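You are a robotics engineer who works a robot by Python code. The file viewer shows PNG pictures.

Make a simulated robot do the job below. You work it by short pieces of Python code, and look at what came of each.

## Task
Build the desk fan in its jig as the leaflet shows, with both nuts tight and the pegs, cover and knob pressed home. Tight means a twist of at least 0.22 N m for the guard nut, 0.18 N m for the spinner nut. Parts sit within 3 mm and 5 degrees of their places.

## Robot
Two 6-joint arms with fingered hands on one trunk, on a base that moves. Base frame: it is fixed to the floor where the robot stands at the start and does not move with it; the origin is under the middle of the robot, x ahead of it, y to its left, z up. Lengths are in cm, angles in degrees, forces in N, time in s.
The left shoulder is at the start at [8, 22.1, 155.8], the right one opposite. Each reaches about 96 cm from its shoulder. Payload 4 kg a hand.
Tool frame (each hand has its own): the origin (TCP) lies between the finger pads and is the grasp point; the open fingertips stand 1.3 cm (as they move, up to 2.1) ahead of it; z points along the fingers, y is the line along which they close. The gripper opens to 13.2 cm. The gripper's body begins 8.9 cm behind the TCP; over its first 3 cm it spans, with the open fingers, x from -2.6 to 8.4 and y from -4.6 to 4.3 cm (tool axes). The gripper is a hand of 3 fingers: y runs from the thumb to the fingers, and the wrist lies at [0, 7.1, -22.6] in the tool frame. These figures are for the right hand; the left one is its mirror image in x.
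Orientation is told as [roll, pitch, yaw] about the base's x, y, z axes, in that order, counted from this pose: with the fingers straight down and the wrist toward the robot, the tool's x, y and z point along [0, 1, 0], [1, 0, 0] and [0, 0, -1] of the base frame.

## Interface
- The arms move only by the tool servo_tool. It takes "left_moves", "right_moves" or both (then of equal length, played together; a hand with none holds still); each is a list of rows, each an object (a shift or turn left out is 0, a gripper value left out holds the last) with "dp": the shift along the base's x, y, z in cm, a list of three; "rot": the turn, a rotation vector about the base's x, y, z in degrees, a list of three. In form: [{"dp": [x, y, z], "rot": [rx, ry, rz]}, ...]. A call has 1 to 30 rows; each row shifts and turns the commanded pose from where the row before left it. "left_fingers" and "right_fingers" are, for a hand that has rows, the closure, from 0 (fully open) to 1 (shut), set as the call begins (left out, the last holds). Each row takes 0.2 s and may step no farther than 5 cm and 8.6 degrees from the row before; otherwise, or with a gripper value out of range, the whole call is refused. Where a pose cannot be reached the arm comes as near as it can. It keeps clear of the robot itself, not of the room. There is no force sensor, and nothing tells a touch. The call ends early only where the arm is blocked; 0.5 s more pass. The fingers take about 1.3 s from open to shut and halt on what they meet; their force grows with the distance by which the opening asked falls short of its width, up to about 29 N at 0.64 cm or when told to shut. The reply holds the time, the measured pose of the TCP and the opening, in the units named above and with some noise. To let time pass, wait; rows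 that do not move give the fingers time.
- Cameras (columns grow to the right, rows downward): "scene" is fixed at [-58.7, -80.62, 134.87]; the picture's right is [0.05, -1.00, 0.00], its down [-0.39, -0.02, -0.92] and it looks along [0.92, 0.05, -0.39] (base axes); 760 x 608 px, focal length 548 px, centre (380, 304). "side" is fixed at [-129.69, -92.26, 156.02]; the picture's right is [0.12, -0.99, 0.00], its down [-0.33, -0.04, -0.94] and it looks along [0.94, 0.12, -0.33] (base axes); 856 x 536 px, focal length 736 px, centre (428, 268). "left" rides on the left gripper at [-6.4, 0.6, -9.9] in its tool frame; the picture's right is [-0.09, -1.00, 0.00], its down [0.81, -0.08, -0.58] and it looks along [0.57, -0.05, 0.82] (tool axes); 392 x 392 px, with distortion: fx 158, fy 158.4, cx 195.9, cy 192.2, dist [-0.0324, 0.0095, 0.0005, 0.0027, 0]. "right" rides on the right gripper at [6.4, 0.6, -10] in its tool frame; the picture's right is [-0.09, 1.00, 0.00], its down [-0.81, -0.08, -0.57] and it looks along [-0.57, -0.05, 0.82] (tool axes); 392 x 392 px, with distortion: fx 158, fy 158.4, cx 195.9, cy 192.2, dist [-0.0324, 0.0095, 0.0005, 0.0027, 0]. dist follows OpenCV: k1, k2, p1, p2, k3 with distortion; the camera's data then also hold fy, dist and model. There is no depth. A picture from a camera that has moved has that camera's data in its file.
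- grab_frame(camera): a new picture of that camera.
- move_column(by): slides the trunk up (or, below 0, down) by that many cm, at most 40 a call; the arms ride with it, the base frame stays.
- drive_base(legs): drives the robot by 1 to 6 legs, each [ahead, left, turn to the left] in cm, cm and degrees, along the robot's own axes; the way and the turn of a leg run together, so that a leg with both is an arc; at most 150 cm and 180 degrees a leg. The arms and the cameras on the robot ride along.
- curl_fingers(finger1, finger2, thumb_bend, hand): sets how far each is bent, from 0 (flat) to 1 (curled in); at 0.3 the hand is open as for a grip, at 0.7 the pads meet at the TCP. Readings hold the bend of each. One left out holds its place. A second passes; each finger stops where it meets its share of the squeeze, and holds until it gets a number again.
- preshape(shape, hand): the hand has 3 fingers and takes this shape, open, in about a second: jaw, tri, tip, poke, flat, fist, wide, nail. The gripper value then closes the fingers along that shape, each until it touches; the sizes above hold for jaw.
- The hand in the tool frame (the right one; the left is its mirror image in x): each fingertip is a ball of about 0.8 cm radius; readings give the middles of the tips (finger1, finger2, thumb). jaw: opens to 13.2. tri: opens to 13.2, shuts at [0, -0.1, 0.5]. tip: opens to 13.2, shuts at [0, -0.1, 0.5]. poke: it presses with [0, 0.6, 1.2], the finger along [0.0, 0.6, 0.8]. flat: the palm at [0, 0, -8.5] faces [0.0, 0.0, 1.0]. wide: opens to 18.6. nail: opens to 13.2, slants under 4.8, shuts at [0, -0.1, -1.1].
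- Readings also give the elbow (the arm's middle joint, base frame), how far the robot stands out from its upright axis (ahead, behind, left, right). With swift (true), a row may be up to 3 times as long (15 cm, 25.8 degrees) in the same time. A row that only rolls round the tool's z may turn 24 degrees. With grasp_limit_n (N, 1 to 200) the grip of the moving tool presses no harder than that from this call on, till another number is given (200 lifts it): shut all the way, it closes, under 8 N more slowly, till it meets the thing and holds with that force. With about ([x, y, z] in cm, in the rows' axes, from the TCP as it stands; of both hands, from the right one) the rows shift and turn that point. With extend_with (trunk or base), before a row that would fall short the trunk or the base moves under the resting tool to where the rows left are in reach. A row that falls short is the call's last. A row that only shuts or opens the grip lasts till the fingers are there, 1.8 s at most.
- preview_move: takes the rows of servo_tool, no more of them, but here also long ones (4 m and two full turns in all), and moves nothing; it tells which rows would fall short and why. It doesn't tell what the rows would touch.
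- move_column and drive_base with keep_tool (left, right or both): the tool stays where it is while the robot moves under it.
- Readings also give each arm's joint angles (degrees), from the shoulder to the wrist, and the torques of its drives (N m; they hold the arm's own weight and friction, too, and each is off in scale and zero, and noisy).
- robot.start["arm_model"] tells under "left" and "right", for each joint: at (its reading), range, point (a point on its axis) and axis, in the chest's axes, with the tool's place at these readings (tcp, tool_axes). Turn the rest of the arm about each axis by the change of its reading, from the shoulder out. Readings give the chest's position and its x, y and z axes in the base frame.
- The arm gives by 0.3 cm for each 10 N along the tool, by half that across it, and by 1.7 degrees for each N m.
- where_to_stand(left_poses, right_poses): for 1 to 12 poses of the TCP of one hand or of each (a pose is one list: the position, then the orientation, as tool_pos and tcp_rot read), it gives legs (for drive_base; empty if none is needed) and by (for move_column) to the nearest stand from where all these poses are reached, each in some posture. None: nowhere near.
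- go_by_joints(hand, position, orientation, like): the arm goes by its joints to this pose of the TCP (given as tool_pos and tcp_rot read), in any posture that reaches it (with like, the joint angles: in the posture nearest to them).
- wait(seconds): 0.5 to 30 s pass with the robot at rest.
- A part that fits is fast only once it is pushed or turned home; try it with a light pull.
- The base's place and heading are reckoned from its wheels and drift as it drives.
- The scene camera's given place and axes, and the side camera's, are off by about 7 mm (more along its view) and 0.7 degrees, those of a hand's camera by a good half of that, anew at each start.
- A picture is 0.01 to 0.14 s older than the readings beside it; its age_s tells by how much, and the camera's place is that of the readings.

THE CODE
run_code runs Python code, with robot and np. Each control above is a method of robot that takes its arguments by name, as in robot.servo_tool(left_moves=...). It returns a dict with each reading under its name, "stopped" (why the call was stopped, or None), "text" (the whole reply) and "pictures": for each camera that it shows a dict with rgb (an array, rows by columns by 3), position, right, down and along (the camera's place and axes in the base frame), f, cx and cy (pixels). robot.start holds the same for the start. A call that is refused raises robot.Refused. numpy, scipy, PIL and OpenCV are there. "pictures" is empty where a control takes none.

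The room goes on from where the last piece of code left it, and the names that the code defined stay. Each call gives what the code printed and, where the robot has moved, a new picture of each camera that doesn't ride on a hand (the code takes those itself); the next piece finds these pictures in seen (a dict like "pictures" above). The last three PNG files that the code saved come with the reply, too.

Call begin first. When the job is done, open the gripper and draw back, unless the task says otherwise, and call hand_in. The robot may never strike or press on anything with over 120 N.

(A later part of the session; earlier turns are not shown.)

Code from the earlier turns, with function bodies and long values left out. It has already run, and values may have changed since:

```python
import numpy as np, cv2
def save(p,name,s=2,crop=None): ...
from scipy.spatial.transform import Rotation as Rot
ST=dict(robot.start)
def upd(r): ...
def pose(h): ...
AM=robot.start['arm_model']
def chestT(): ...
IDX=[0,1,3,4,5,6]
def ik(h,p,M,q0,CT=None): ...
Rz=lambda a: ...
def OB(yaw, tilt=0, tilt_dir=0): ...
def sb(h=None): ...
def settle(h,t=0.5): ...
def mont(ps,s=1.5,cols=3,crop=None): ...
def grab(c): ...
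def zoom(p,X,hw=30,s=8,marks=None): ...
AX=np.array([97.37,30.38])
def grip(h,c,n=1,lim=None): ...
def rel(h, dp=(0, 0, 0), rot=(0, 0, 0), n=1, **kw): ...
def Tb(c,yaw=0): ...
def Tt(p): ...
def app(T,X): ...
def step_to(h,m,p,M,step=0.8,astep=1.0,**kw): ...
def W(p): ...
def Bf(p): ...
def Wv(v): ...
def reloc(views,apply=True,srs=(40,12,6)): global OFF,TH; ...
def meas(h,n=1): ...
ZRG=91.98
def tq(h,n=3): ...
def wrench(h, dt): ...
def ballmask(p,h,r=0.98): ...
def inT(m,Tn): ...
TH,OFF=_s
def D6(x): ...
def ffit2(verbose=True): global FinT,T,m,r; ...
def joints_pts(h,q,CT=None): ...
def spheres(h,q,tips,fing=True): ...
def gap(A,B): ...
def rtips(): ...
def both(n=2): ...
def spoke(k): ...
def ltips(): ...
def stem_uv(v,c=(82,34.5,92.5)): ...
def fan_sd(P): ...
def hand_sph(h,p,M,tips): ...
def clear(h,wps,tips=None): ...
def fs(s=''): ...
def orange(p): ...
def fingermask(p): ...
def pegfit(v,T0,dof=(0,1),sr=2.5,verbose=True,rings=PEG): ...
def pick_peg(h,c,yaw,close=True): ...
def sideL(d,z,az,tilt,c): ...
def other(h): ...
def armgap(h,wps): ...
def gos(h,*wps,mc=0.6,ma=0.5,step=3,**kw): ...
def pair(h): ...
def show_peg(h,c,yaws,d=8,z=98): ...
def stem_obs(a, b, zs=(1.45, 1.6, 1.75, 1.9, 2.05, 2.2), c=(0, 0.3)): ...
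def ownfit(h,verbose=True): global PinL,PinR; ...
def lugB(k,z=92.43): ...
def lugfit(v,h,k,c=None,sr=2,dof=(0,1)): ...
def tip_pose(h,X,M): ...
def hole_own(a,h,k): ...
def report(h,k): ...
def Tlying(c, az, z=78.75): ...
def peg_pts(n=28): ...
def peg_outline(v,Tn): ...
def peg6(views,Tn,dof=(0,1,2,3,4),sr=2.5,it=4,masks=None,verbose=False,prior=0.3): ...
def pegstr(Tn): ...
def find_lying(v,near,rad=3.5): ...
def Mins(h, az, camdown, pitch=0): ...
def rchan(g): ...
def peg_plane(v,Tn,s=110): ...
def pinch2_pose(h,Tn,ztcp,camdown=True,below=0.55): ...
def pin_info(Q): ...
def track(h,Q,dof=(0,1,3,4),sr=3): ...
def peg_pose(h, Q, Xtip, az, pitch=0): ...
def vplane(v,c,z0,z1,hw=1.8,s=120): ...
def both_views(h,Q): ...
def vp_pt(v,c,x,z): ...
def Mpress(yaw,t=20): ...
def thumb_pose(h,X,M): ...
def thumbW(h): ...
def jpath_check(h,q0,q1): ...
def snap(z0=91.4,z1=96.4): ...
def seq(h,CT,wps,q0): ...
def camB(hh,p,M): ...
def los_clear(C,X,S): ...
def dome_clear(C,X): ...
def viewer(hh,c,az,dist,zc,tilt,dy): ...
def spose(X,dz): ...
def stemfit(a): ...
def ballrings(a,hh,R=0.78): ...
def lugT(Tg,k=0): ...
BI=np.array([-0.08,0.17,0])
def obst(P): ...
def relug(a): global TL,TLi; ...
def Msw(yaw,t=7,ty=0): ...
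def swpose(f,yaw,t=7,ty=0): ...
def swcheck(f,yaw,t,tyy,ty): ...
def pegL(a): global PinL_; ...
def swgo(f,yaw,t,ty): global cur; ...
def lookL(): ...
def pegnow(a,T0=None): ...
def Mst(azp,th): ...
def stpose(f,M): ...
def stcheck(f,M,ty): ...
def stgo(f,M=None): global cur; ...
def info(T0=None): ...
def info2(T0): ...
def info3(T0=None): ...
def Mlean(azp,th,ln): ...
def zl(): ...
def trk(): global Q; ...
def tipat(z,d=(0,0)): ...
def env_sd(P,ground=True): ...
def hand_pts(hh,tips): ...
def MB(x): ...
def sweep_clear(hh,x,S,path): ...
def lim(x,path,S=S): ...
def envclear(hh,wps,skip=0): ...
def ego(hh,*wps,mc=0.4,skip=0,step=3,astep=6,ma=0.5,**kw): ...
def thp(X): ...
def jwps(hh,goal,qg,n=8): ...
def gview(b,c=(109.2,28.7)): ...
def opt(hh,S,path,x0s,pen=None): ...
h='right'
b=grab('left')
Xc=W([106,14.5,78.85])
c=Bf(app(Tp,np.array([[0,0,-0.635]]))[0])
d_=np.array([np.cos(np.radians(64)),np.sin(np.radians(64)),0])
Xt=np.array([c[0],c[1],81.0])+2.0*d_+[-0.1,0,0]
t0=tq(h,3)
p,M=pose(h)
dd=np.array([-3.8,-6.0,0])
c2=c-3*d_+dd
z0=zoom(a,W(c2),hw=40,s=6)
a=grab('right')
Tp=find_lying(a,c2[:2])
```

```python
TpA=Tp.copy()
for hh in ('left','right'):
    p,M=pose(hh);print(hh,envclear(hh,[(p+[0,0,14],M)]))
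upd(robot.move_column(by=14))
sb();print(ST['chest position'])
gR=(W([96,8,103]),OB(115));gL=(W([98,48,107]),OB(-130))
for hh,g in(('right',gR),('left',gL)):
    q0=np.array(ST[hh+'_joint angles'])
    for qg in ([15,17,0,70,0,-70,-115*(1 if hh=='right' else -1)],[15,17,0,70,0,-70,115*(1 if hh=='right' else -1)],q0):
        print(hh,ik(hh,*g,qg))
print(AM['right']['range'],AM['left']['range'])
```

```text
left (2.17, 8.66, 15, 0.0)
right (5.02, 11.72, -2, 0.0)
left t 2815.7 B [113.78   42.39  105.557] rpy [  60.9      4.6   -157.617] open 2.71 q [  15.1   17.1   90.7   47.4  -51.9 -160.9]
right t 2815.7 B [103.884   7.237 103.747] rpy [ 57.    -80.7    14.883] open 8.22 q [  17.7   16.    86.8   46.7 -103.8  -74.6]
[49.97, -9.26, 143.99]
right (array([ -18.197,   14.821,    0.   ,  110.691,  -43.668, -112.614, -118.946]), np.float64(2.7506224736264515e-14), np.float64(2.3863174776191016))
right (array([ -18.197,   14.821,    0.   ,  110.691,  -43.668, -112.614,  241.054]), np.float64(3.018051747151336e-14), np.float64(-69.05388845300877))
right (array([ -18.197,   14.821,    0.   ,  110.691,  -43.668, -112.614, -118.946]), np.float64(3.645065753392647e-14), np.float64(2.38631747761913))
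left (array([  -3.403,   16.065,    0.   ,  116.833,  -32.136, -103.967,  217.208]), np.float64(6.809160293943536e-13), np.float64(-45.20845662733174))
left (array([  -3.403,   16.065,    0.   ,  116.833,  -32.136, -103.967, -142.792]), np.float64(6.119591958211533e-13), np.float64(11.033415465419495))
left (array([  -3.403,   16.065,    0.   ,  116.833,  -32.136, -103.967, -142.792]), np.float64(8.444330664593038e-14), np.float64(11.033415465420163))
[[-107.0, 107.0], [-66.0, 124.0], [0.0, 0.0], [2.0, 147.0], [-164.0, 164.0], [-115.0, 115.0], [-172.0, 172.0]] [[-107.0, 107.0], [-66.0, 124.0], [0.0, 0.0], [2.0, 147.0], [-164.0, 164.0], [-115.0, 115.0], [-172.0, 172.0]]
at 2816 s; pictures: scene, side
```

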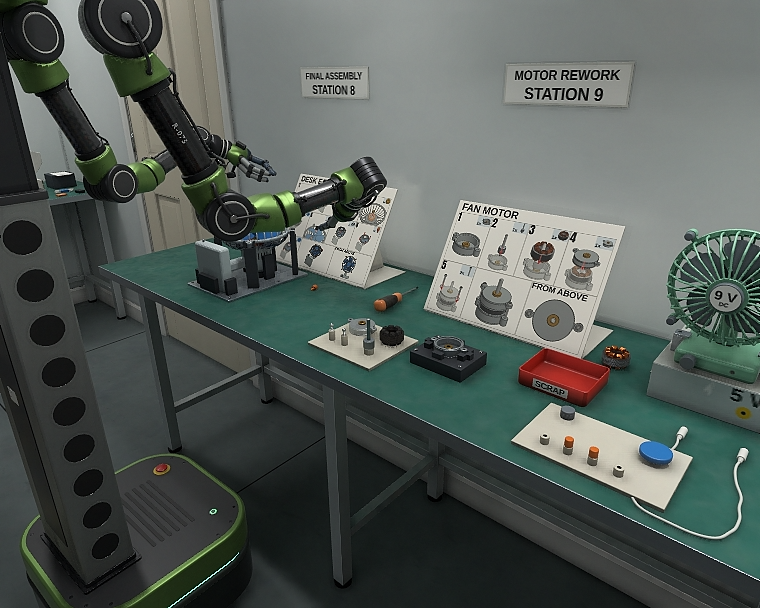

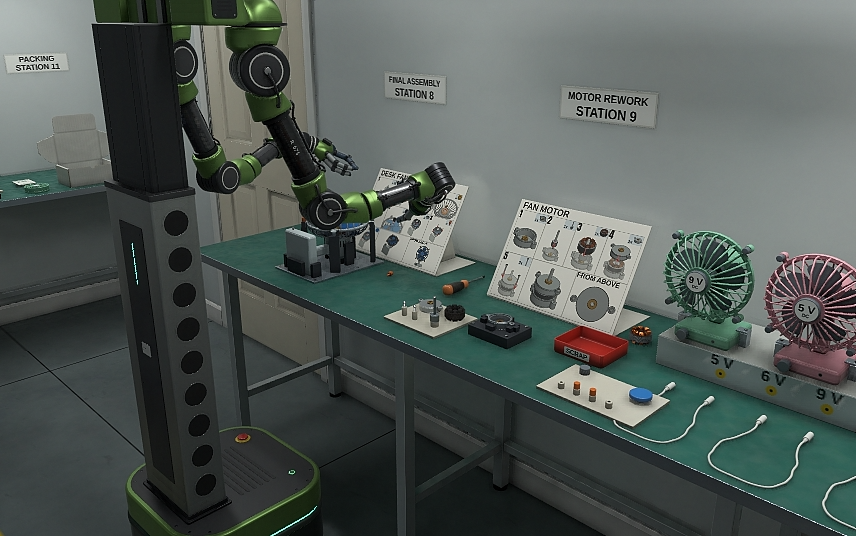

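```python
def hp2(hh,tips):
    # finer finger model: distal capsule r .8, nail, knuckle hub
    S=[];sx=1 if hh=='right' else -1
    def sg(a,b,r0,r1,n=8):
        for s in np.linspace(0,1,n): S.append(np.r_[np.array(a,float)*(1-s)+np.array(b,float)*s,r0+(r1-r0)*s])
    for i,tp in enumerate(tips):
        s_=1 if i<2 else -1;tp=np.array(tp,float);kn=np.array([tp[0],s_*max(abs(tp[1])*0.35+3.6,abs(tp[1])-0.8),-4.2]);bs=np.array([tp[0],s_*2.9,-9.3])
        sg(tp,kn,0.8,1.15,10);sg(kn,bs,1.35,1.45);S.append(np.r_[tp+[0,s_*0.15,0.55],0.4])
    for z in(-11.3,-13.6): sg((0,-1.9,z),(0,1.7,z),2.85,2.85,3)
    sg((0,1,-15.5),(0,7.1,-22.6),3.4,4.8);sg((sx*3,0.6,-11.6),(sx*6,0.6,-11.6),0.7,0.7,3);sg((sx*6.7,0.6,-10.8),(sx*7.9,0.6,-13),1.35,1.35,3)
    return np.array(S)
def tS(S,T): return np.c_[app(T,S[:,:3]),S[:,3]]
def taker_in_giver(P,s,psi,sp=0.85,ztop=-0.1):
    top_=P-(1.29+sp)*s;y0=np.array([0,0,1.]);y0=y0-s*(y0@s);y0/=np.linalg.norm(y0);y=Rot.from_rotvec(s*psi,degrees=True).apply(y0)
    T=np.eye(4);T[:3,:3]=np.c_[np.cross(y,s),y,s];T[:3,3]=top_-T[:3,:3]@np.array([0,0.43,ztop]);return T
Pg=np.array([-0.6,-0.03,0.45]);sg_=np.array([0.834,0.553,0])
G=hp2('right',[[1.2,4,0.5],[-1.2,0.88,0.5],[0,-0.93,0.4]])
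for psi in range(0,360,15):
    T_=taker_in_giver(Pg,sg_,psi)
    print(psi,[round(gap(G,tS(hp2('left',[[-1.2,1.3+o,0.5],[1.2,1.3+o,0.5],[0,-1.06-o,0.4]]),T_)),2) for o in (0,0.3,0.6)])
```

```text
0 [np.float64(0.15), np.float64(0.31), np.float64(0.5)]
15 [np.float64(0.08), np.float64(0.21), np.float64(0.38)]
30 [np.float64(-0.1), np.float64(0.05), np.float64(0.24)]
45 [np.float64(-0.3), np.float64(-0.14), np.float64(0.0)]
60 [np.float64(-0.44), np.float64(-0.35), np.float64(-0.25)]
75 [np.float64(-0.54), np.float64(-0.6), np.float64(-0.53)]
90 [np.float64(-0.39), np.float64(-0.56), np.float64(-0.66)]
105 [np.float64(-0.08), np.float64(-0.26), np.float64(-0.52)]
120 [np.float64(0.02), np.float64(0.06), np.float64(-0.11)]
135 [np.float64(-0.16), np.float64(-0.21), np.float64(-0.22)]
150 [np.float64(-0.36), np.float64(-0.46), np.float64(-0.57)]
165 [np.float64(-0.51), np.float64(-0.63), np.float64(-0.67)]
180 [np.float64(-0.51), np.float64(-0.47), np.float64(-0.49)]
195 [np.float64(-0.3), np.float64(-0.26), np.float64(-0.2)]
210 [np.float64(-0.09), np.float64(-0.01), np.float64(0.08)]
225 [np.float64(-0.09), np.float64(0.02), np.float64(0.11)]
240 [np.float64(-0.03), np.float64(0.03), np.float64(0.15)]
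255 [np.float64(0.09), np.float64(0.15), np.float64(0.23)]
270 [np.float64(-0.14), np.float64(-0.03), np.float64(0.05)]
285 [np.float64(-0.31), np.float64(-0.33), np.float64(-0.26)]
300 [np.float64(-0.48), np.float64(-0.54), np.float64(-0.61)]
315 [np.float64(-0.4), np.float64(-0.52), np.float64(-0.68)]
330 [np.float64(-0.13), np.float64(-0.22), np.float64(-0.3)]
345 [np.float64(0.02), np.float64(0.11), np.float64(0.1)]
at 2816 s; pictures: none, as the robot has not moved
```

```python
def giverM(az,el,roll=0):
    # giver: head direction (=-s) has elevation el toward bench azimuth az; hand z is perpendicular, pointing down-forward
    n=Wv([np.cos(np.radians(az))*np.cos(np.radians(el)),np.sin(np.radians(az))*np.cos(np.radians(el)),np.sin(np.radians(el))])
    z=np.array([0,0,-1.]);z=z-n*(z@n);z/=np.linalg.norm(z);z=Rot.from_rotvec(n*roll,degrees=True).apply(z)
    return Rot.align_vectors([-n,z],[sg_/np.linalg.norm(sg_),[0,0,1]])[0].as_matrix()
def Tpm(p,M): T=np.eye(4);T[:3,:3]=M;T[:3,3]=p;return T
CT0=chestT();res=[]
qR0=np.array([-18,15,0,100,-20,-90,-119.]);qL0=np.array([-3,16,0,100,-10,-80,-100.])
for Xh in ([92,0,83],[95,4,83]):
  for az in (30,60,90,120,150):
    for el in (45,60,70):
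        Mg=giverM(az,el);Tg=Tpm(W(Xh)-Mg@Pg,Mg);Tk=Tg@taker_in_giver(Pg,sg_,0)
        qr,er,mr=ik('right',Tg[:3,3],Mg,qR0);ql,el_,ml=ik('left',Tk[:3,3],Tk[:3,:3],qL0)
        cs=[]
        for hh,T_,q in(('right',Tg,qr),('left',Tk,ql)):
            S=hand_pts(hh,[[1.2,1.3,.5],[-1.2,1.3,.5],[0,-1.1,.4]]);P=(app(T_,S[:,:3])-OFF)@Rz(TH);cs.append((env_sd(P)-S[:,3]).min())
            A_=spheres(hh,q,ST[hh+'_fingertips'])[:-54];PB=(A_[:,:3]-OFF)@Rz(TH);ok=PB[:,0]>66;cs.append((env_sd(PB[ok])-A_[ok,3]).min())
        print(Xh,az,el,'R',qr[IDX].round(0),round(er,1),round(mr),'L',ql[IDX].round(0),round(el_,1),round(ml),np.round(cs,1))
```

```text
[92, 0, 83] 30 45 R [  16.  -23.   99.   73.  -12. -218.] 0.0 -46 L [ -30.   49.   12.   68. -103.   52.] 9.1 10 [ 2.4 10.7  2.2  4.6]
[92, 0, 83] 30 60 R [ 21. -22.  88. -46.  26. -92.] 0.0 44 L [-33.  51.  12.  59. -97.  53.] 5.5 10 [2.  6.8 4.9 8.4]
[92, 0, 83] 30 70 R [ 24. -19.  79. -34.  40. -99.] 0.0 47 L [-36.  52.  12.  52. -92.  55.] 3.4 10 [ 1.1  3.3  5.1 10.8]
[92, 0, 83] 60 45 R [  30.  -11.   90.   77.  -55. -234.] 0.0 -62 L [ -27.   44.   12.  -96.   87. -125.] 2.3 10 [ 2.4 10.7 -1.5 -1.9]
[92, 0, 83] 60 60 R [  36.   -7.   76.   96.  -63. -245.] 0.0 -73 L [ -31.   41.   25. -108.   81. -112.] 0.0 23 [2.  6.8 3.9 3.2]
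[92, 0, 83] 60 70 R [ 37.  -3.  65. -74.  70. -71.] 0.0 45 L [ -34.   36.   39.   62.  -79. -281.] 0.0 -109 [1.1 3.3 5.1 6.4]
[92, 0, 83] 90 45 R [  30.    5.   72.   74.  -83. -243.] 0.0 -71 L [ -30.   17.   56.  -86.   60. -107.] 0.0 54 [ 2.4 10.7 -3.6 -4. ]
[92, 0, 83] 90 60 R [  34.   13.   53.   86.  -89. -248.] 0.0 -76 L [ -34.   18.   64.   71.  -56. -266.] 0.0 -94 [2.  6.8 2.7 2.3]
[92, 0, 83] 90 70 R [  35.   21.   31.   92.  -94. -255.] 0.0 -83 L [ -37.   20.   66.   56.  -56. -253.] 0.0 -81 [1.1 3.3 5.1 6.3]
[92, 0, 83] 120 45 R [  24.   23.   47.   67. -103. -257.] 0.0 -85 L [ -42.    4.   73.  -69.   20. -114.] 0.0 58 [ 2.4 10.7 -0.8 -1.2]
[92, 0, 83] 120 60 R [  26.   38.   12.   71. -103. -267.] 1.7 -95 L [ -43.    8.   78.   45.  -22. -228.] 0.0 -56 [2.  8.2 4.9 3.9]
[92, 0, 83] 120 70 R [  27.   37.   12.   75. -107. -263.] 4.5 -91 L [ -45.   13.   76.   25.  -32. -210.] 0.0 -38 [1.1 7.7 5.1 6.5]
[92, 0, 83] 150 45 R [  16.   44.   12.   50. -110. -281.] 1.4 -109 L [ -58.    6.   71. -103.  -29.  -72.] 0.0 49 [2.4 7.7 4.5 7.1]
[92, 0, 83] 150 60 R [  17.   43.   12.   55. -116. -274.] 5.9 -102 L [ -56.    9.   76.  -56.  -29. -118.] 0.0 51 [2.  8.2 4.9 8.3]
[92, 0, 83] 150 70 R [  18.   42.   12.   59. -119. -268.] 8.8 -96 L [ -54.   14.   75.  -36.  -37. -137.] 0.0 35 [1.1 8.6 5.1 9.3]
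[95, 4, 83] 30 45 R [   4.  -20.   97.    1.   -4. -143.] 0.0 29 L [ -26.   49.   12.   65. -106.   51.] 9.6 9 [ 2.4 10.7 -0.4  3.5]
[95, 4, 83] 30 60 R [   8.  -19.   87.  -18.   19. -117.] 0.0 47 L [ -29.   51.   12.   56. -100.   51.] 5.9 10 [2.  6.8 4.9 6.3]
[95, 4, 83] 30 70 R [  10.  -17.   77.  -13.   35. -117.] 0.0 49 L [-31.  52.  12.  50. -95.  52.] 3.6 10 [1.1 3.3 5.1 8.2]
[95, 4, 83] 60 45 R [  21.   -9.   88.   77.  -46. -231.] 0.0 -59 L [ -22.   44.   12.  -99.   90. -125.] 3.0 10 [ 2.4 10.7 -2.6 -3.1]
[95, 4, 83] 60 60 R [  26.   -6.   76.  100.  -54. -246.] 0.0 -74 L [ -26.   48.   12. -109.   83. -120.] 0.1 10 [2.  6.8 2.2 1.8]
[95, 4, 83] 60 70 R [  28.   -3.   64.  112.  -62. -254.] 0.0 -82 L [ -29.   38.   37.   61.  -83. -284.] 0.0 -112 [1.1 3.3 5.1 4.5]
[95, 4, 83] 90 45 R [  23.    7.   70.   75.  -76. -241.] 0.0 -69 L [ -24.   19.   53.  -88.   66. -107.] 0.0 49 [ 2.4 10.7 -5.9 -6.3]
[95, 4, 83] 90 60 R [  27.   14.   51.   88.  -83. -248.] 0.0 -76 L [ -28.   19.   63. -108.   61.  -88.] 0.0 54 [ 2.   6.8 -0.1 -0.5]
[95, 4, 83] 90 70 R [  28.   23.   28.   96.  -89. -257.] 0.0 -85 L [ -31.   21.   65.   58.  -61. -257.] 0.0 -85 [1.1 3.3 4.  3.4]
[95, 4, 83] 120 45 R [  19.   27.   41.   69.  -97. -257.] 0.0 -85 L [ -34.    4.   74.  -76.   26. -108.] 0.0 64 [ 2.4 10.1 -1.8 -2.3]
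[95, 4, 83] 120 60 R [  21.   39.   12.   74.  -99. -266.] 2.3 -94 L [ -37.    8.   78.   53.  -28. -238.] 0.0 -66 [2.  8.7 3.9 3.2]
[95, 4, 83] 120 70 R [  22.   37.   12.   79. -102. -262.] 5.1 -90 L [ -38.   12.   77.   33.  -36. -219.] 0.0 -47 [1.1 8.1 5.1 6.1]
[95, 4, 83] 150 45 R [  11.   45.   12.   53. -106. -278.] 2.6 -106 L [ -51.    3.   74. -107.  -22.  -69.] 0.0 56 [2.4 6.6 3.4 3. ]
[95, 4, 83] 150 60 R [  13.   44.   12.   59. -112. -271.] 7.1 -99 L [ -49.    7.   79.  -48.  -25. -128.] 0.0 44 [0.1 7.1 4.9 5.4]
[95, 4, 83] 150 70 R [  14.   42.   12.   63. -115. -266.] 9.9 -94 L [ -48.   12.   78.  -28.  -34. -147.] 0.0 25 [-1.   7.6  5.1  7.2]
at 2816 s; pictures: none, as the robot has not moved
```

```python
def ikb(hh,p,M,CT=None):
    q,e,m=ik(hh,p,M,[0,15,0,80,0,-70,0],CT)
    if q[5]>0: q[4]+=180;q[5]*=-1;q[6]+=180
    q[4]=(q[4]+180)%360-180;q[6]=(q[6]+180)%360-180
    return ik(hh,p,M,q,CT)
def gM(s,az,el,roll=0):
    n=Wv([np.cos(np.radians(az))*np.cos(np.radians(el)),np.sin(np.radians(az))*np.cos(np.radians(el)),np.sin(np.radians(el))])
    z=np.array([0,0,-1.]);z=z-n*(z@n);z/=np.linalg.norm(z);z=Rot.from_rotvec(n*roll,degrees=True).apply(z)
    return Rot.align_vectors([-n,z],[s/np.linalg.norm(s),[0,0,1]])[0].as_matrix()
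def clr(hh,T_,q):
    S=hand_pts(hh,[[1.2,1.3,.5],[-1.2,1.3,.5],[0,-1.1,.4]]);P=(app(T_,S[:,:3])-OFF)@Rz(TH);c=(env_sd(P)-S[:,3]).min()
    A_=spheres(hh,q,ST[hh+'_fingertips'])[:-54];PB=(A_[:,:3]-OFF)@Rz(TH);ok=PB[:,0]>66;return min(c,(env_sd(PB[ok])-A_[ok,3]).min())
for g in('right','left'):
    for sx in(1,-1):
        s=np.array([sx*0.834,0.553,0]);P_=np.array([-sx*0.6,-0.03,0.45]);yaw=201-sx*56.4
        M=OB(yaw);q,e,m=ikb(g,W([99.4,8.8,79.5]),M);print(g,sx,'pick yaw',yaw,q[IDX].round(0),round(e,1),round(m),round(clr(g,Tpm(W([99.4,8.8,79.5]),M),q),1))
        Xh=[92,2,83.5]
        for az in ((30,50,70,90) if g=='right' else (-30,-50,-70,-90,-110)):
          for el in (60,70):
            Mg=gM(s,az,el);Tg=Tpm(W(Xh)-Mg@P_,Mg);Tk=Tg@taker_in_giver(P_,s,0)
            qr,er,mr=ikb(g,Tg[:3,3],Mg);ql,el_,ml=ikb(other(g),Tk[:3,3],Tk[:3,:3])
            if max(er,el_)<0.2: print('   ',az,el,'G',qr[IDX].round(0),round(mr),'T',ql[IDX].round(0),round(ml),round(clr(g,Tg,qr),1),round(clr(other(g),Tk,ql),1),round(gap(spheres(g,qr,ST[g+'_fingertips'])[:-36],spheres(other(g),ql,ST[g+'_fingertips'])[:-36]),1))
```

```text
right 1 pick yaw 144.6 [ -16.    9.   78.  -34.  -64. -120.] 0.0 51 -0.0
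    50 70 G [ 32. -12.  74. 116. -57. 105.] 48 T [-33.  41.  32.  59. -88.  72.] 27 1.6 5.6 10.1
    70 60 G [ 33.  -3.  73.  93. -70. 117.] 45 T [-29.  27.  51.  72. -77.  82.] 38 2.5 1.2 10.1
    70 70 G [ 35.   1.  61. 102. -76. 112.] 39 T [-33.  27.  56.  61. -75.  90.] 40 1.6 5.0 10.1
    90 60 G [ 31.  10.  57.  86. -87. 114.] 28 T [-32.  15.  68.  70. -58.  95.] 57 2.5 1.5 10.1
    90 70 G [ 33.  17.  40.  93. -92. 108.] 23 T [-35.  18.  70.  56. -59. 107.] 56 1.6 5.5 10.1
right -1 pick yaw 257.4 [ -1.  13.  73.  40. -78.  98.] 0.0 37 -0.0
    50 70 G [  34.    6.   55.   80. -115.    8.] 0 T [-33.  41.  32.  59. -88.  72.] 27 2.0 5.6 8.2
    70 60 G [  30.   16.   49.   65. -125.    9.] -10 T [-29.  27.  51.  72. -77.  82.] 38 2.5 1.2 8.2
    70 70 G [  31.   26.   25.   62. -125.   -9.] -10 T [-33.  27.  56.  61. -75.  90.] 40 2.0 5.0 8.2
left 1 pick yaw 144.6 [ -38.   26.   54.   -2.  -40. -177.] 0.0 -5 -0.0
    -30 60 G [-49.   2.  67. 139. -21.  -8.] 25 T [   8.   36.   36.   30. -136.   31.] -21 0.5 5.4 8.2
    -30 70 G [-49.   5.  57. 157. -35. -31.] 7 T [   7.   25.   58.   30. -137.   36.] -22 0.9 5.6 8.2
    -50 60 G [-37.   5.  64. 104. -47.  19.] 60 T [  14.   27.   50.   48. -132.   51.] -17 -6.0 5.4 8.2
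    -50 70 G [-36.   8.  53. 119. -56.  -2.] 45 T [  12.   20.   66.   45. -130.   55.] -15 -6.7 5.6 8.2
    -70 60 G [-28.  15.  51.  93. -74.  19.] 41 T [  19.   18.   64.   60. -123.   67.] -8 -6.0 5.4 8.2
    -70 70 G [-27.  20.  34. 102. -80.   1.] 32 T [  16.   14.   75.   54. -120.   70.] -5 -5.7 5.6 8.2
left -1 pick yaw 257.4 [-43.  50.  12. -34. -83. -49.] 3.0 10 -0.0
    -30 60 G [-64.  11.  56. -95. -66. -21.] 43 T [   8.   36.   36.   30. -136.   31.] -21 2.5 5.4 10.1
    -30 70 G [ -65.   15.   43. -106.  -73.   -3.] 41 T [   7.   25.   58.   30. -137.   36.] -22 1.6 5.6 10.1
    -50 60 G [ -54.    3.   66. -110.  -39.  -16.] 53 T [  14.   27.   50.   48. -132.   51.] -17 2.5 5.4 10.1
    -50 70 G [ -54.    6.   55. -127.  -48.    7.] 37 T [  12.   20.   66.   45. -130.   55.] -15 1.6 5.6 10.1
    -70 60 G [ -42.    3.   66. -166.  -17.   33.] -2 T [  19.   18.   64.   60. -123.   67.] -8 -4.1 5.4 10.1
    -70 70 G [ -41.    6.   55. -174.  -33.   47.] -10 T [  16.   14.   75.   54. -120.   70.] -5 -4.6 5.6 10.1
    -90 60 G [-31.  10.  58. 121. -31.  99.] 43 T [  23.    9.   77.   67. -110.   78.] 5 -5.5 5.4 10.1
    -90 70 G [-30.  14.  44. 139. -45.  86.] 25 T [  19.    6.   85.   59. -107.   82.] 8 -6.9 5.6 10.1
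    -110 60 G [-26.  25.  34. 107. -55. 102.] 32 T [ 25.  -1.  89.  70. -94.  86.] 21 -8.4 5.4 10.1
at 2816 s; pictures: none, as the robot has not moved
```

```python
gR=(W([96,8,99]),OB(125));qg=ikb('right',*gR)[0];print(qg)
w=jwps('right',gR,qg)
ego('right',*w,mc=2)
gL=(W([98,48,106]),OB(-130));qg=ikb('left',*gL)[0];print(qg)
w=jwps('left',gL,qg)
ego('left',*w,mc=2)
grip('right',0.0);grip('left',0.0)
sb()
a,b=pair('right')
reloc([a,b])
save(mont([a,b],s=2,cols=2),'m.png',s=1)
```

```text
[ -17.863   10.434    0.     109.339  -38.942 -102.564 -121.826]
hand 6.96 arm 18.12 margin 11 err 0.00 gap 28.7
[  -3.659   15.374    0.     115.969  -32.106 -102.736 -141.797]
hand 7.44 arm 15.43 margin 12 err 0.00 gap 18.8
left t 2826.4 B [ 98.064  47.832 106.157] rpy [  -0.2      0.    -130.017] open 13.06 q [  -3.5   15.2  116.8  -32.3 -103.2 -142.3]
right t 2826.4 B [96.094  8.138 99.047] rpy [ -0.2    -0.3   125.083] open 13.15 q [ -17.8   10.3  110.2  -38.7 -102.9 -122. ]
reloc n [81, 89] med 0.1 axis shift [-0.163  0.092  0.081] dTH 0.04
at 2827 s; pictures: scene, side, m.png
```

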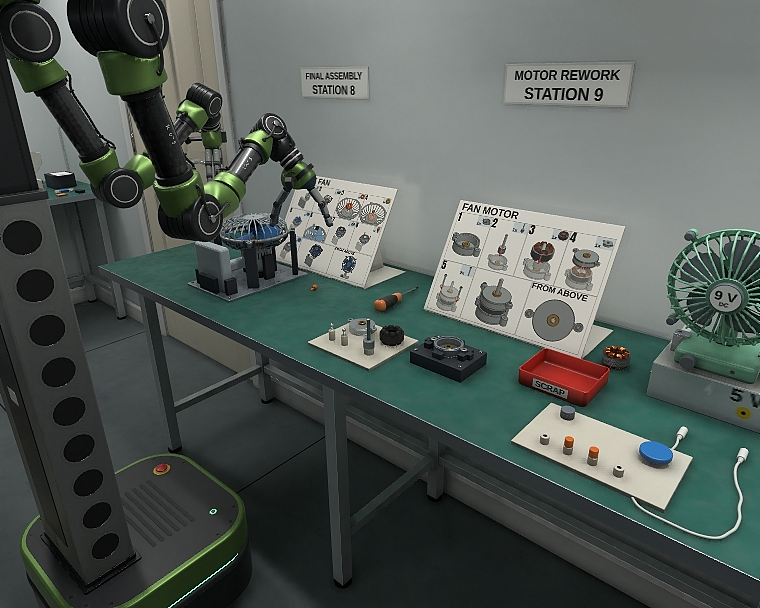

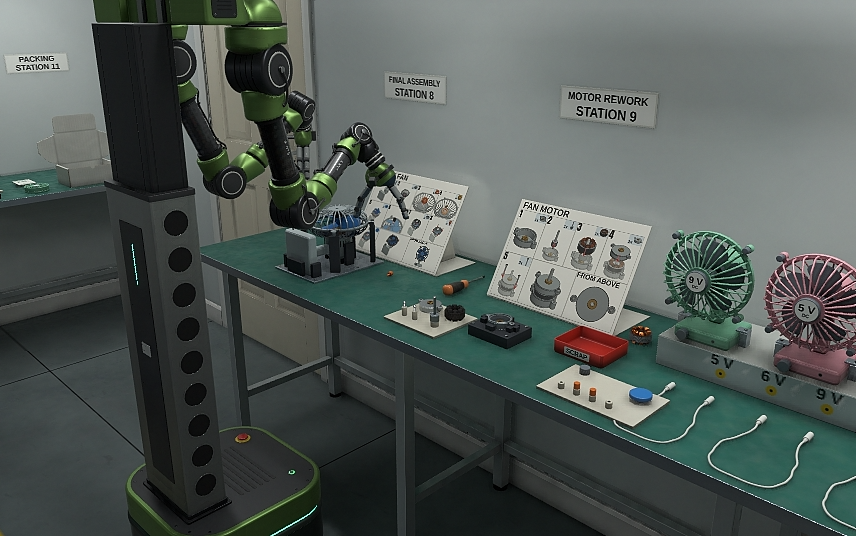

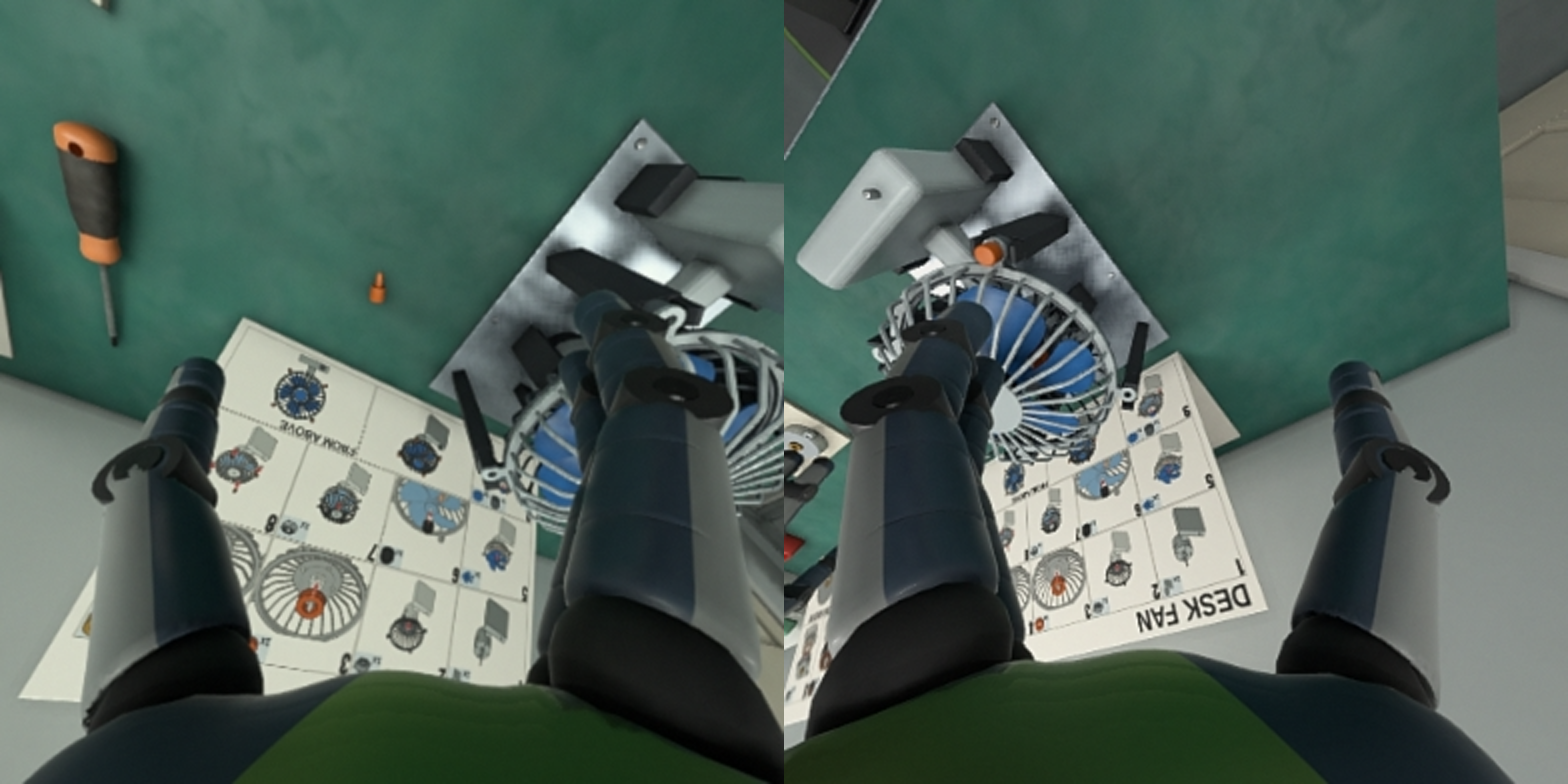

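```python
def curl(hh,**kw): 
    r=upd(robot.curl_fingers(hand=hh,**kw));return r
def tips(hh,n=3):
    a=[]
    for i in range(n): settle(hh);a.append(ST[hh+'_fingertips'])
    return np.mean(a,0).round(2)
h='right'
curl(h,finger1=0.2,finger2=0.66,thumb_bend=0.66);upd(robot.wait(seconds=0.5))
print(tips(h),ST[h+'_bend'])
TA=Tb([*AX,ZRG],-0.9)
Tp=find_lying(a,(100.8,9.3))
def stempose(Tn,ztcp,sp=0.87,off=(0,0,0)):
    s=-Rz(-TH)@Tn[:3,2];az=np.degrees(np.arctan2(s[1],s[0]));M=OB(az-56.4)@Rot.from_rotvec([-1.5,0,0],degrees=True).as_matrix()
    X=app(Tn,np.array([[0,0,-1.29-sp]]))[0];p=X-M@(Pg+np.array(off));p[2]=W([0,0,ztcp])[2];return p,M
ego(h,stempose(Tp,90),stempose(Tp,83),mc=1)
a=meas(h);Tp=find_lying(a,(100.8,9.3))
save(a,'m.png',s=2)
```

```text
[[ 1.26  8.42  0.03]
 [-1.23  1.51  0.54]
 [-0.05 -1.59  0.41]] [0.2, 0.66, 0.66]
peg head centre [100.79   9.28  78.75] stem az -160.0 el 0.0 n 59 med 0.14
hand 3.48 arm 7.50 margin 20 err 0.00 gap 19.8
peg head centre [100.78   9.25  78.75] stem az -159.1 el 0.0 n 53 med 0.22
at 2833 s; pictures: scene, side, m.png
```

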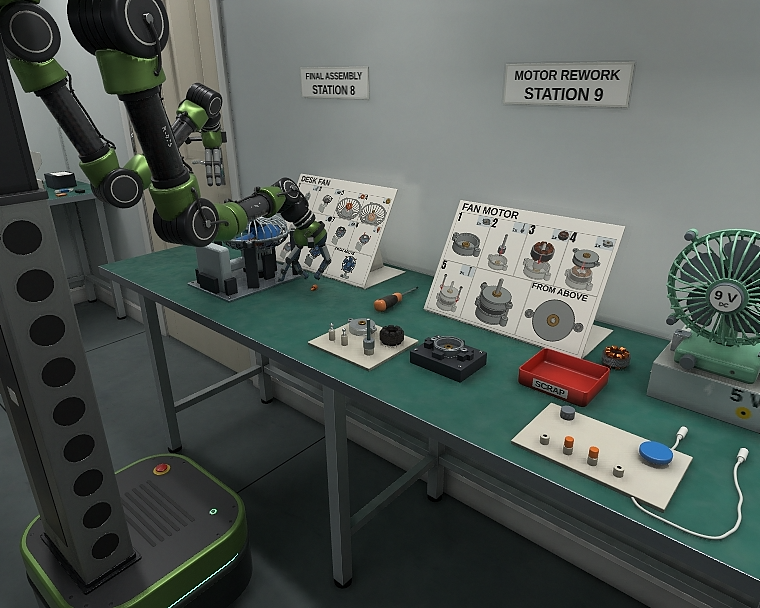

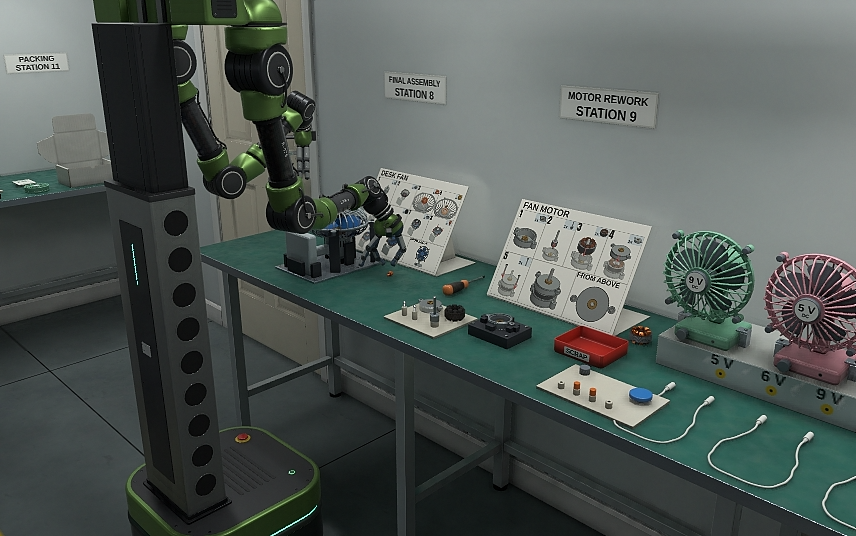

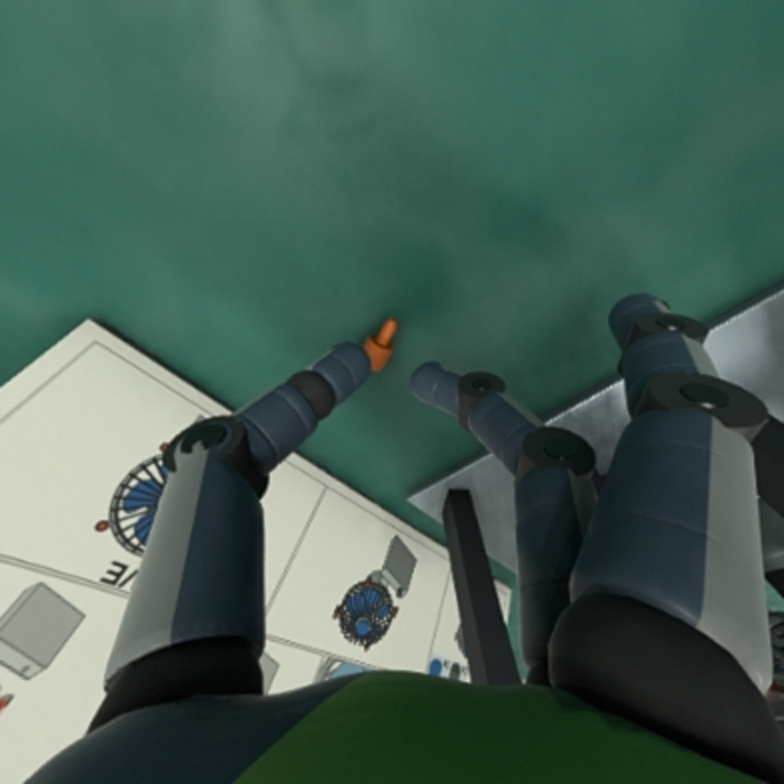

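```python
print(BI)
grip_dummy=upd(robot.servo_tool(right_moves=[{'dp':[0,0,0]}],grasp_limit_n=3))
print(ST['right_bend'])
def refit(a,Tp): 
    c=Bf(app(Tp,np.array([[0,0,-0.635]]))[0]);s=-Rz(-TH)@Tp[:3,2]
    return peg6([a],Tlying(c,np.degrees(np.arctan2(s[1],s[0])),78.85),dof=(0,2,4),sr=3,masks=[ballmask(a,h,0.85)],verbose=True)
Tp=refit(a,Tp)
step_to(h,a,*stempose(Tp,80.3,off=BI))
a=meas(h);Tp=refit(a,Tp)
def stemrep(a,Tp):
    Q=inT(a,Tp);X=app(Q,np.array([[0,0,-1.29-0.87]]))[0];print('stem pinch pt in tool',X.round(2),'want',(Pg+BI).round(2),'dir',-Q[:3,2].round(2),'tcp z',Bf(a['tp'])[2].round(2));return Q
stemrep(a,Tp)
def ballpts(a,hh,r=0.8):
    out=[]
    for tp in tips(hh,2):
        C=app(Tt(a),np.array([tp]))[0];d=C-a['position'];d/=np.linalg.norm(d);e1=np.cross(d,[0,0,1.]);e1/=np.linalg.norm(e1);e2=np.cross(d,e1)
        out+=[C+r*(np.cos(t)*e1+np.sin(t)*e2) for t in np.arange(0,6.28,0.3)]
    return np.array(out)
save(zoom(a,Tp[:3,3],hw=40,s=10,marks=np.vstack([ballpts(a,h),app(Tp,peg_outline(a,Tp)[:,:3])])),'m.png',s=1)
```

```text
[-0.08  0.17  0.  ]
[0.2, 0.66, 0.66]
peg head centre [100.83   9.21  78.85] stem az -160.6 el 0.0 n 48 med 0.22
peg head centre [100.81   9.18  78.85] stem az -160.3 el 0.0 n 47 med 0.2
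stem pinch pt in tool [-0.57  0.16  1.46] want [-0.68  0.14  0.45] dir [0.84 0.55 0.01] tcp z 80.31
at 2836 s; pictures: scene, side, m.png
```

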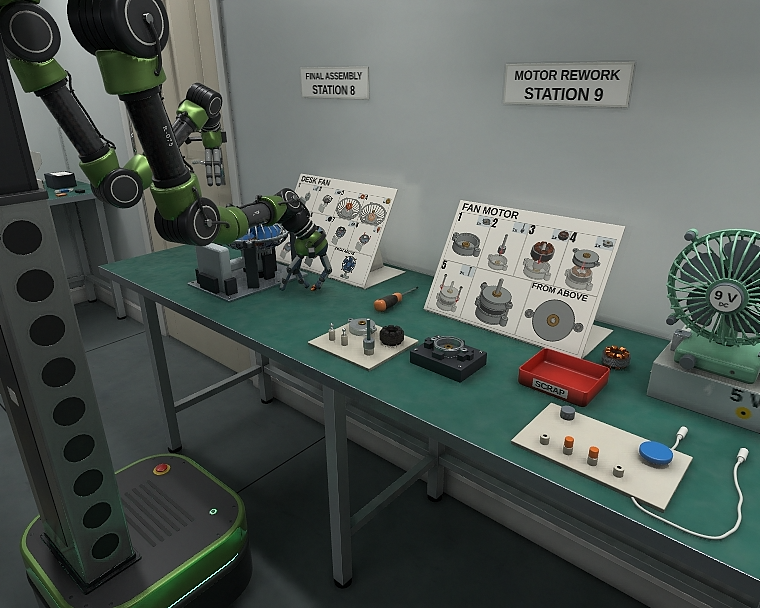

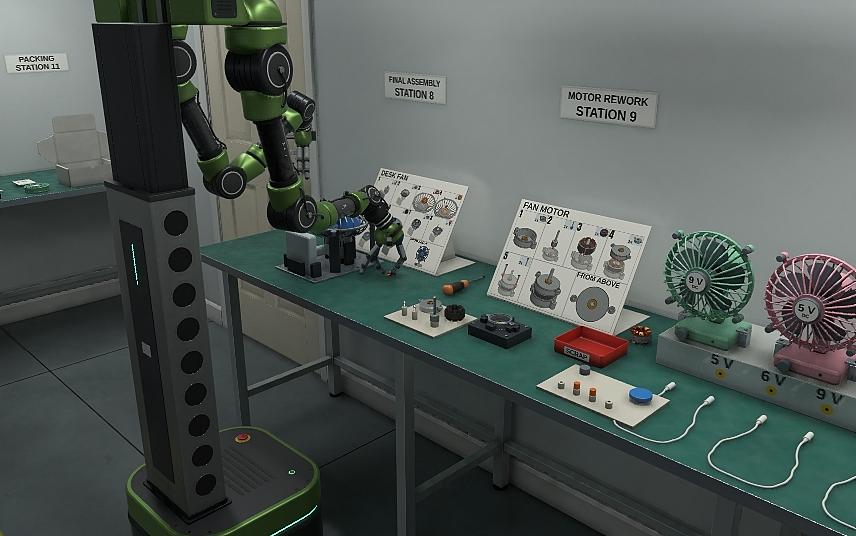

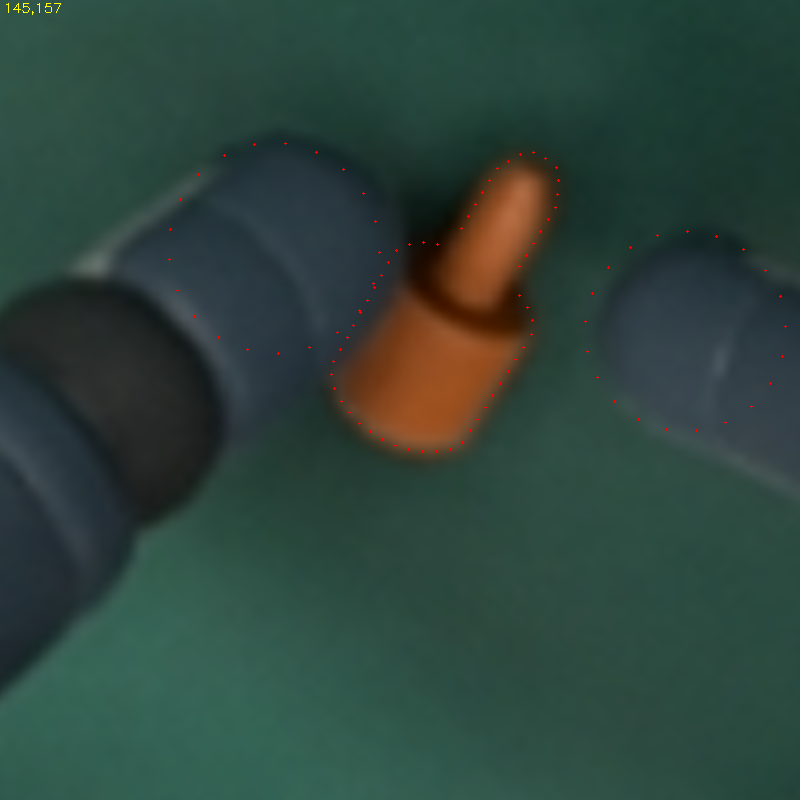

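```python
step_to(h,a,*stempose(Tp,79.8,off=BI))
t0=tq(h,3)
for i in range(5):
    rel(h,(0,0,-0.1),n=1);w_=wrench(h,tq(h,2)-t0);a=grab(h);print(w_,Bf(a['tp']).round(2))
    if w_[2]>0.9: break
Tp=refit(a,Tp);stemrep(a,Tp);print(tips(h))
save(zoom(a,Tp[:3,3],hw=40,s=10,marks=np.vstack([ballpts(a,h),app(Tp,peg_outline(a,Tp)[:,:3])])),'m.png',s=1)
```

```text
[ 0.15  0.04 -0.39  0.  ] [99.05  8.04 79.71]
[-0.06 -0.12  0.09  0.03] [99.03  8.05 79.6 ]
[ 0.   -0.2   0.11 -0.01] [99.07  8.06 79.53]
[-0.12 -0.13  1.03 -0.05] [98.98  8.   79.35]
peg head centre [100.68   9.13  78.85] stem az -159.8 el 0.0 n 55 med 0.2
stem pinch pt in tool [-0.65  0.13  0.5 ] want [-0.68  0.14  0.45] dir [0.84 0.54 0.02] tcp z 79.35
[[ 1.26  8.42  0.03]
 [-1.23  1.51  0.54]
 [-0.04 -1.59  0.37]]
at 2846 s; pictures: scene, side, m.png
```

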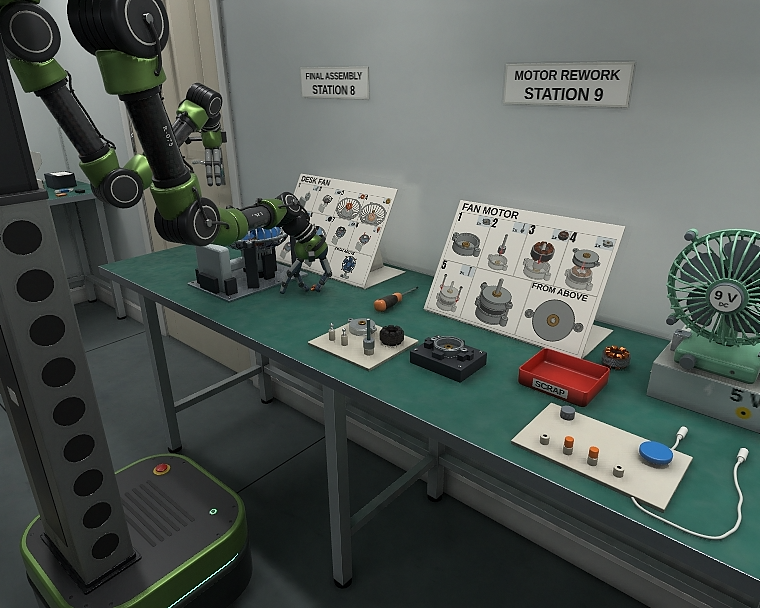

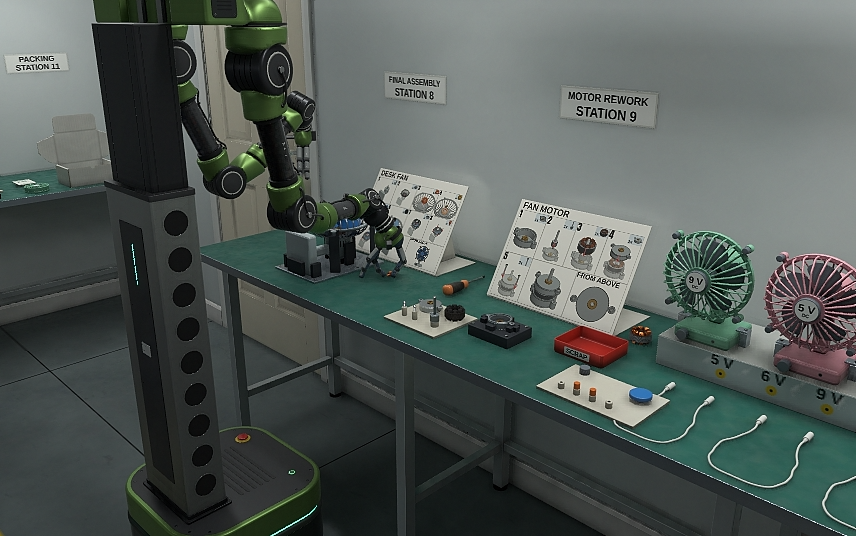

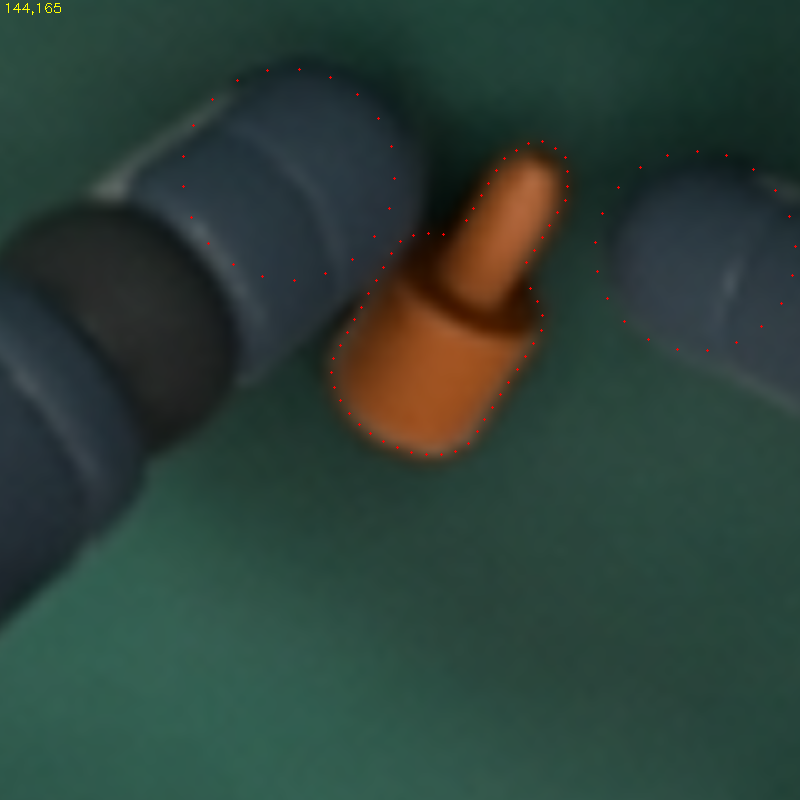

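```python
s_=-Rz(-TH)@Tp[:3,2]
rel(h,-0.05*s_+[0,0,0.05],n=1)
ims=[]
def shot(hh,X,hw=30,s=8): a=meas(hh);ims.append(zoom(a,X,hw=hw,s=s));return a
Xz=app(Tp,np.array([[0,0,-1.3]]))[0]
for f2,tb in((0.685,0.685),(0.698,0.695),(0.708,0.703)):
    curl(h,finger2=f2,thumb_bend=tb);tp_=tips(h);print(tp_[1:],np.linalg.norm(tp_[1]-tp_[2]).round(2),ST[h+'_bend']);a=shot(h,Xz)
save(np.hstack(ims),'m.png',s=1)
Tn=peg6([a],Tp,dof=(0,2,4),sr=3,masks=[ballmask(a,h,0.85)],verbose=True);Q=stemrep(a,Tn)
```

```text
[[-1.23  1.07  0.55]
 [-0.01 -1.21  0.35]] 2.59 [0.2, 0.68, 0.68]
[[-1.18  0.87  0.49]
 [-0.02 -1.08  0.41]] 2.27 [0.2, 0.69, 0.69]
[[-1.22  0.81  0.5 ]
 [-0.03 -0.94  0.43]] 2.12 [0.2, 0.7, 0.7]
peg head centre [100.72   8.99  78.85] stem az -164.3 el 0.0 n 28 med 0.22
stem pinch pt in tool [-0.59  0.19  0.53] want [-0.68  0.14  0.45] dir [0.8  0.61 0.02] tcp z 79.38
at 2856 s; pictures: scene, side, m.png
```

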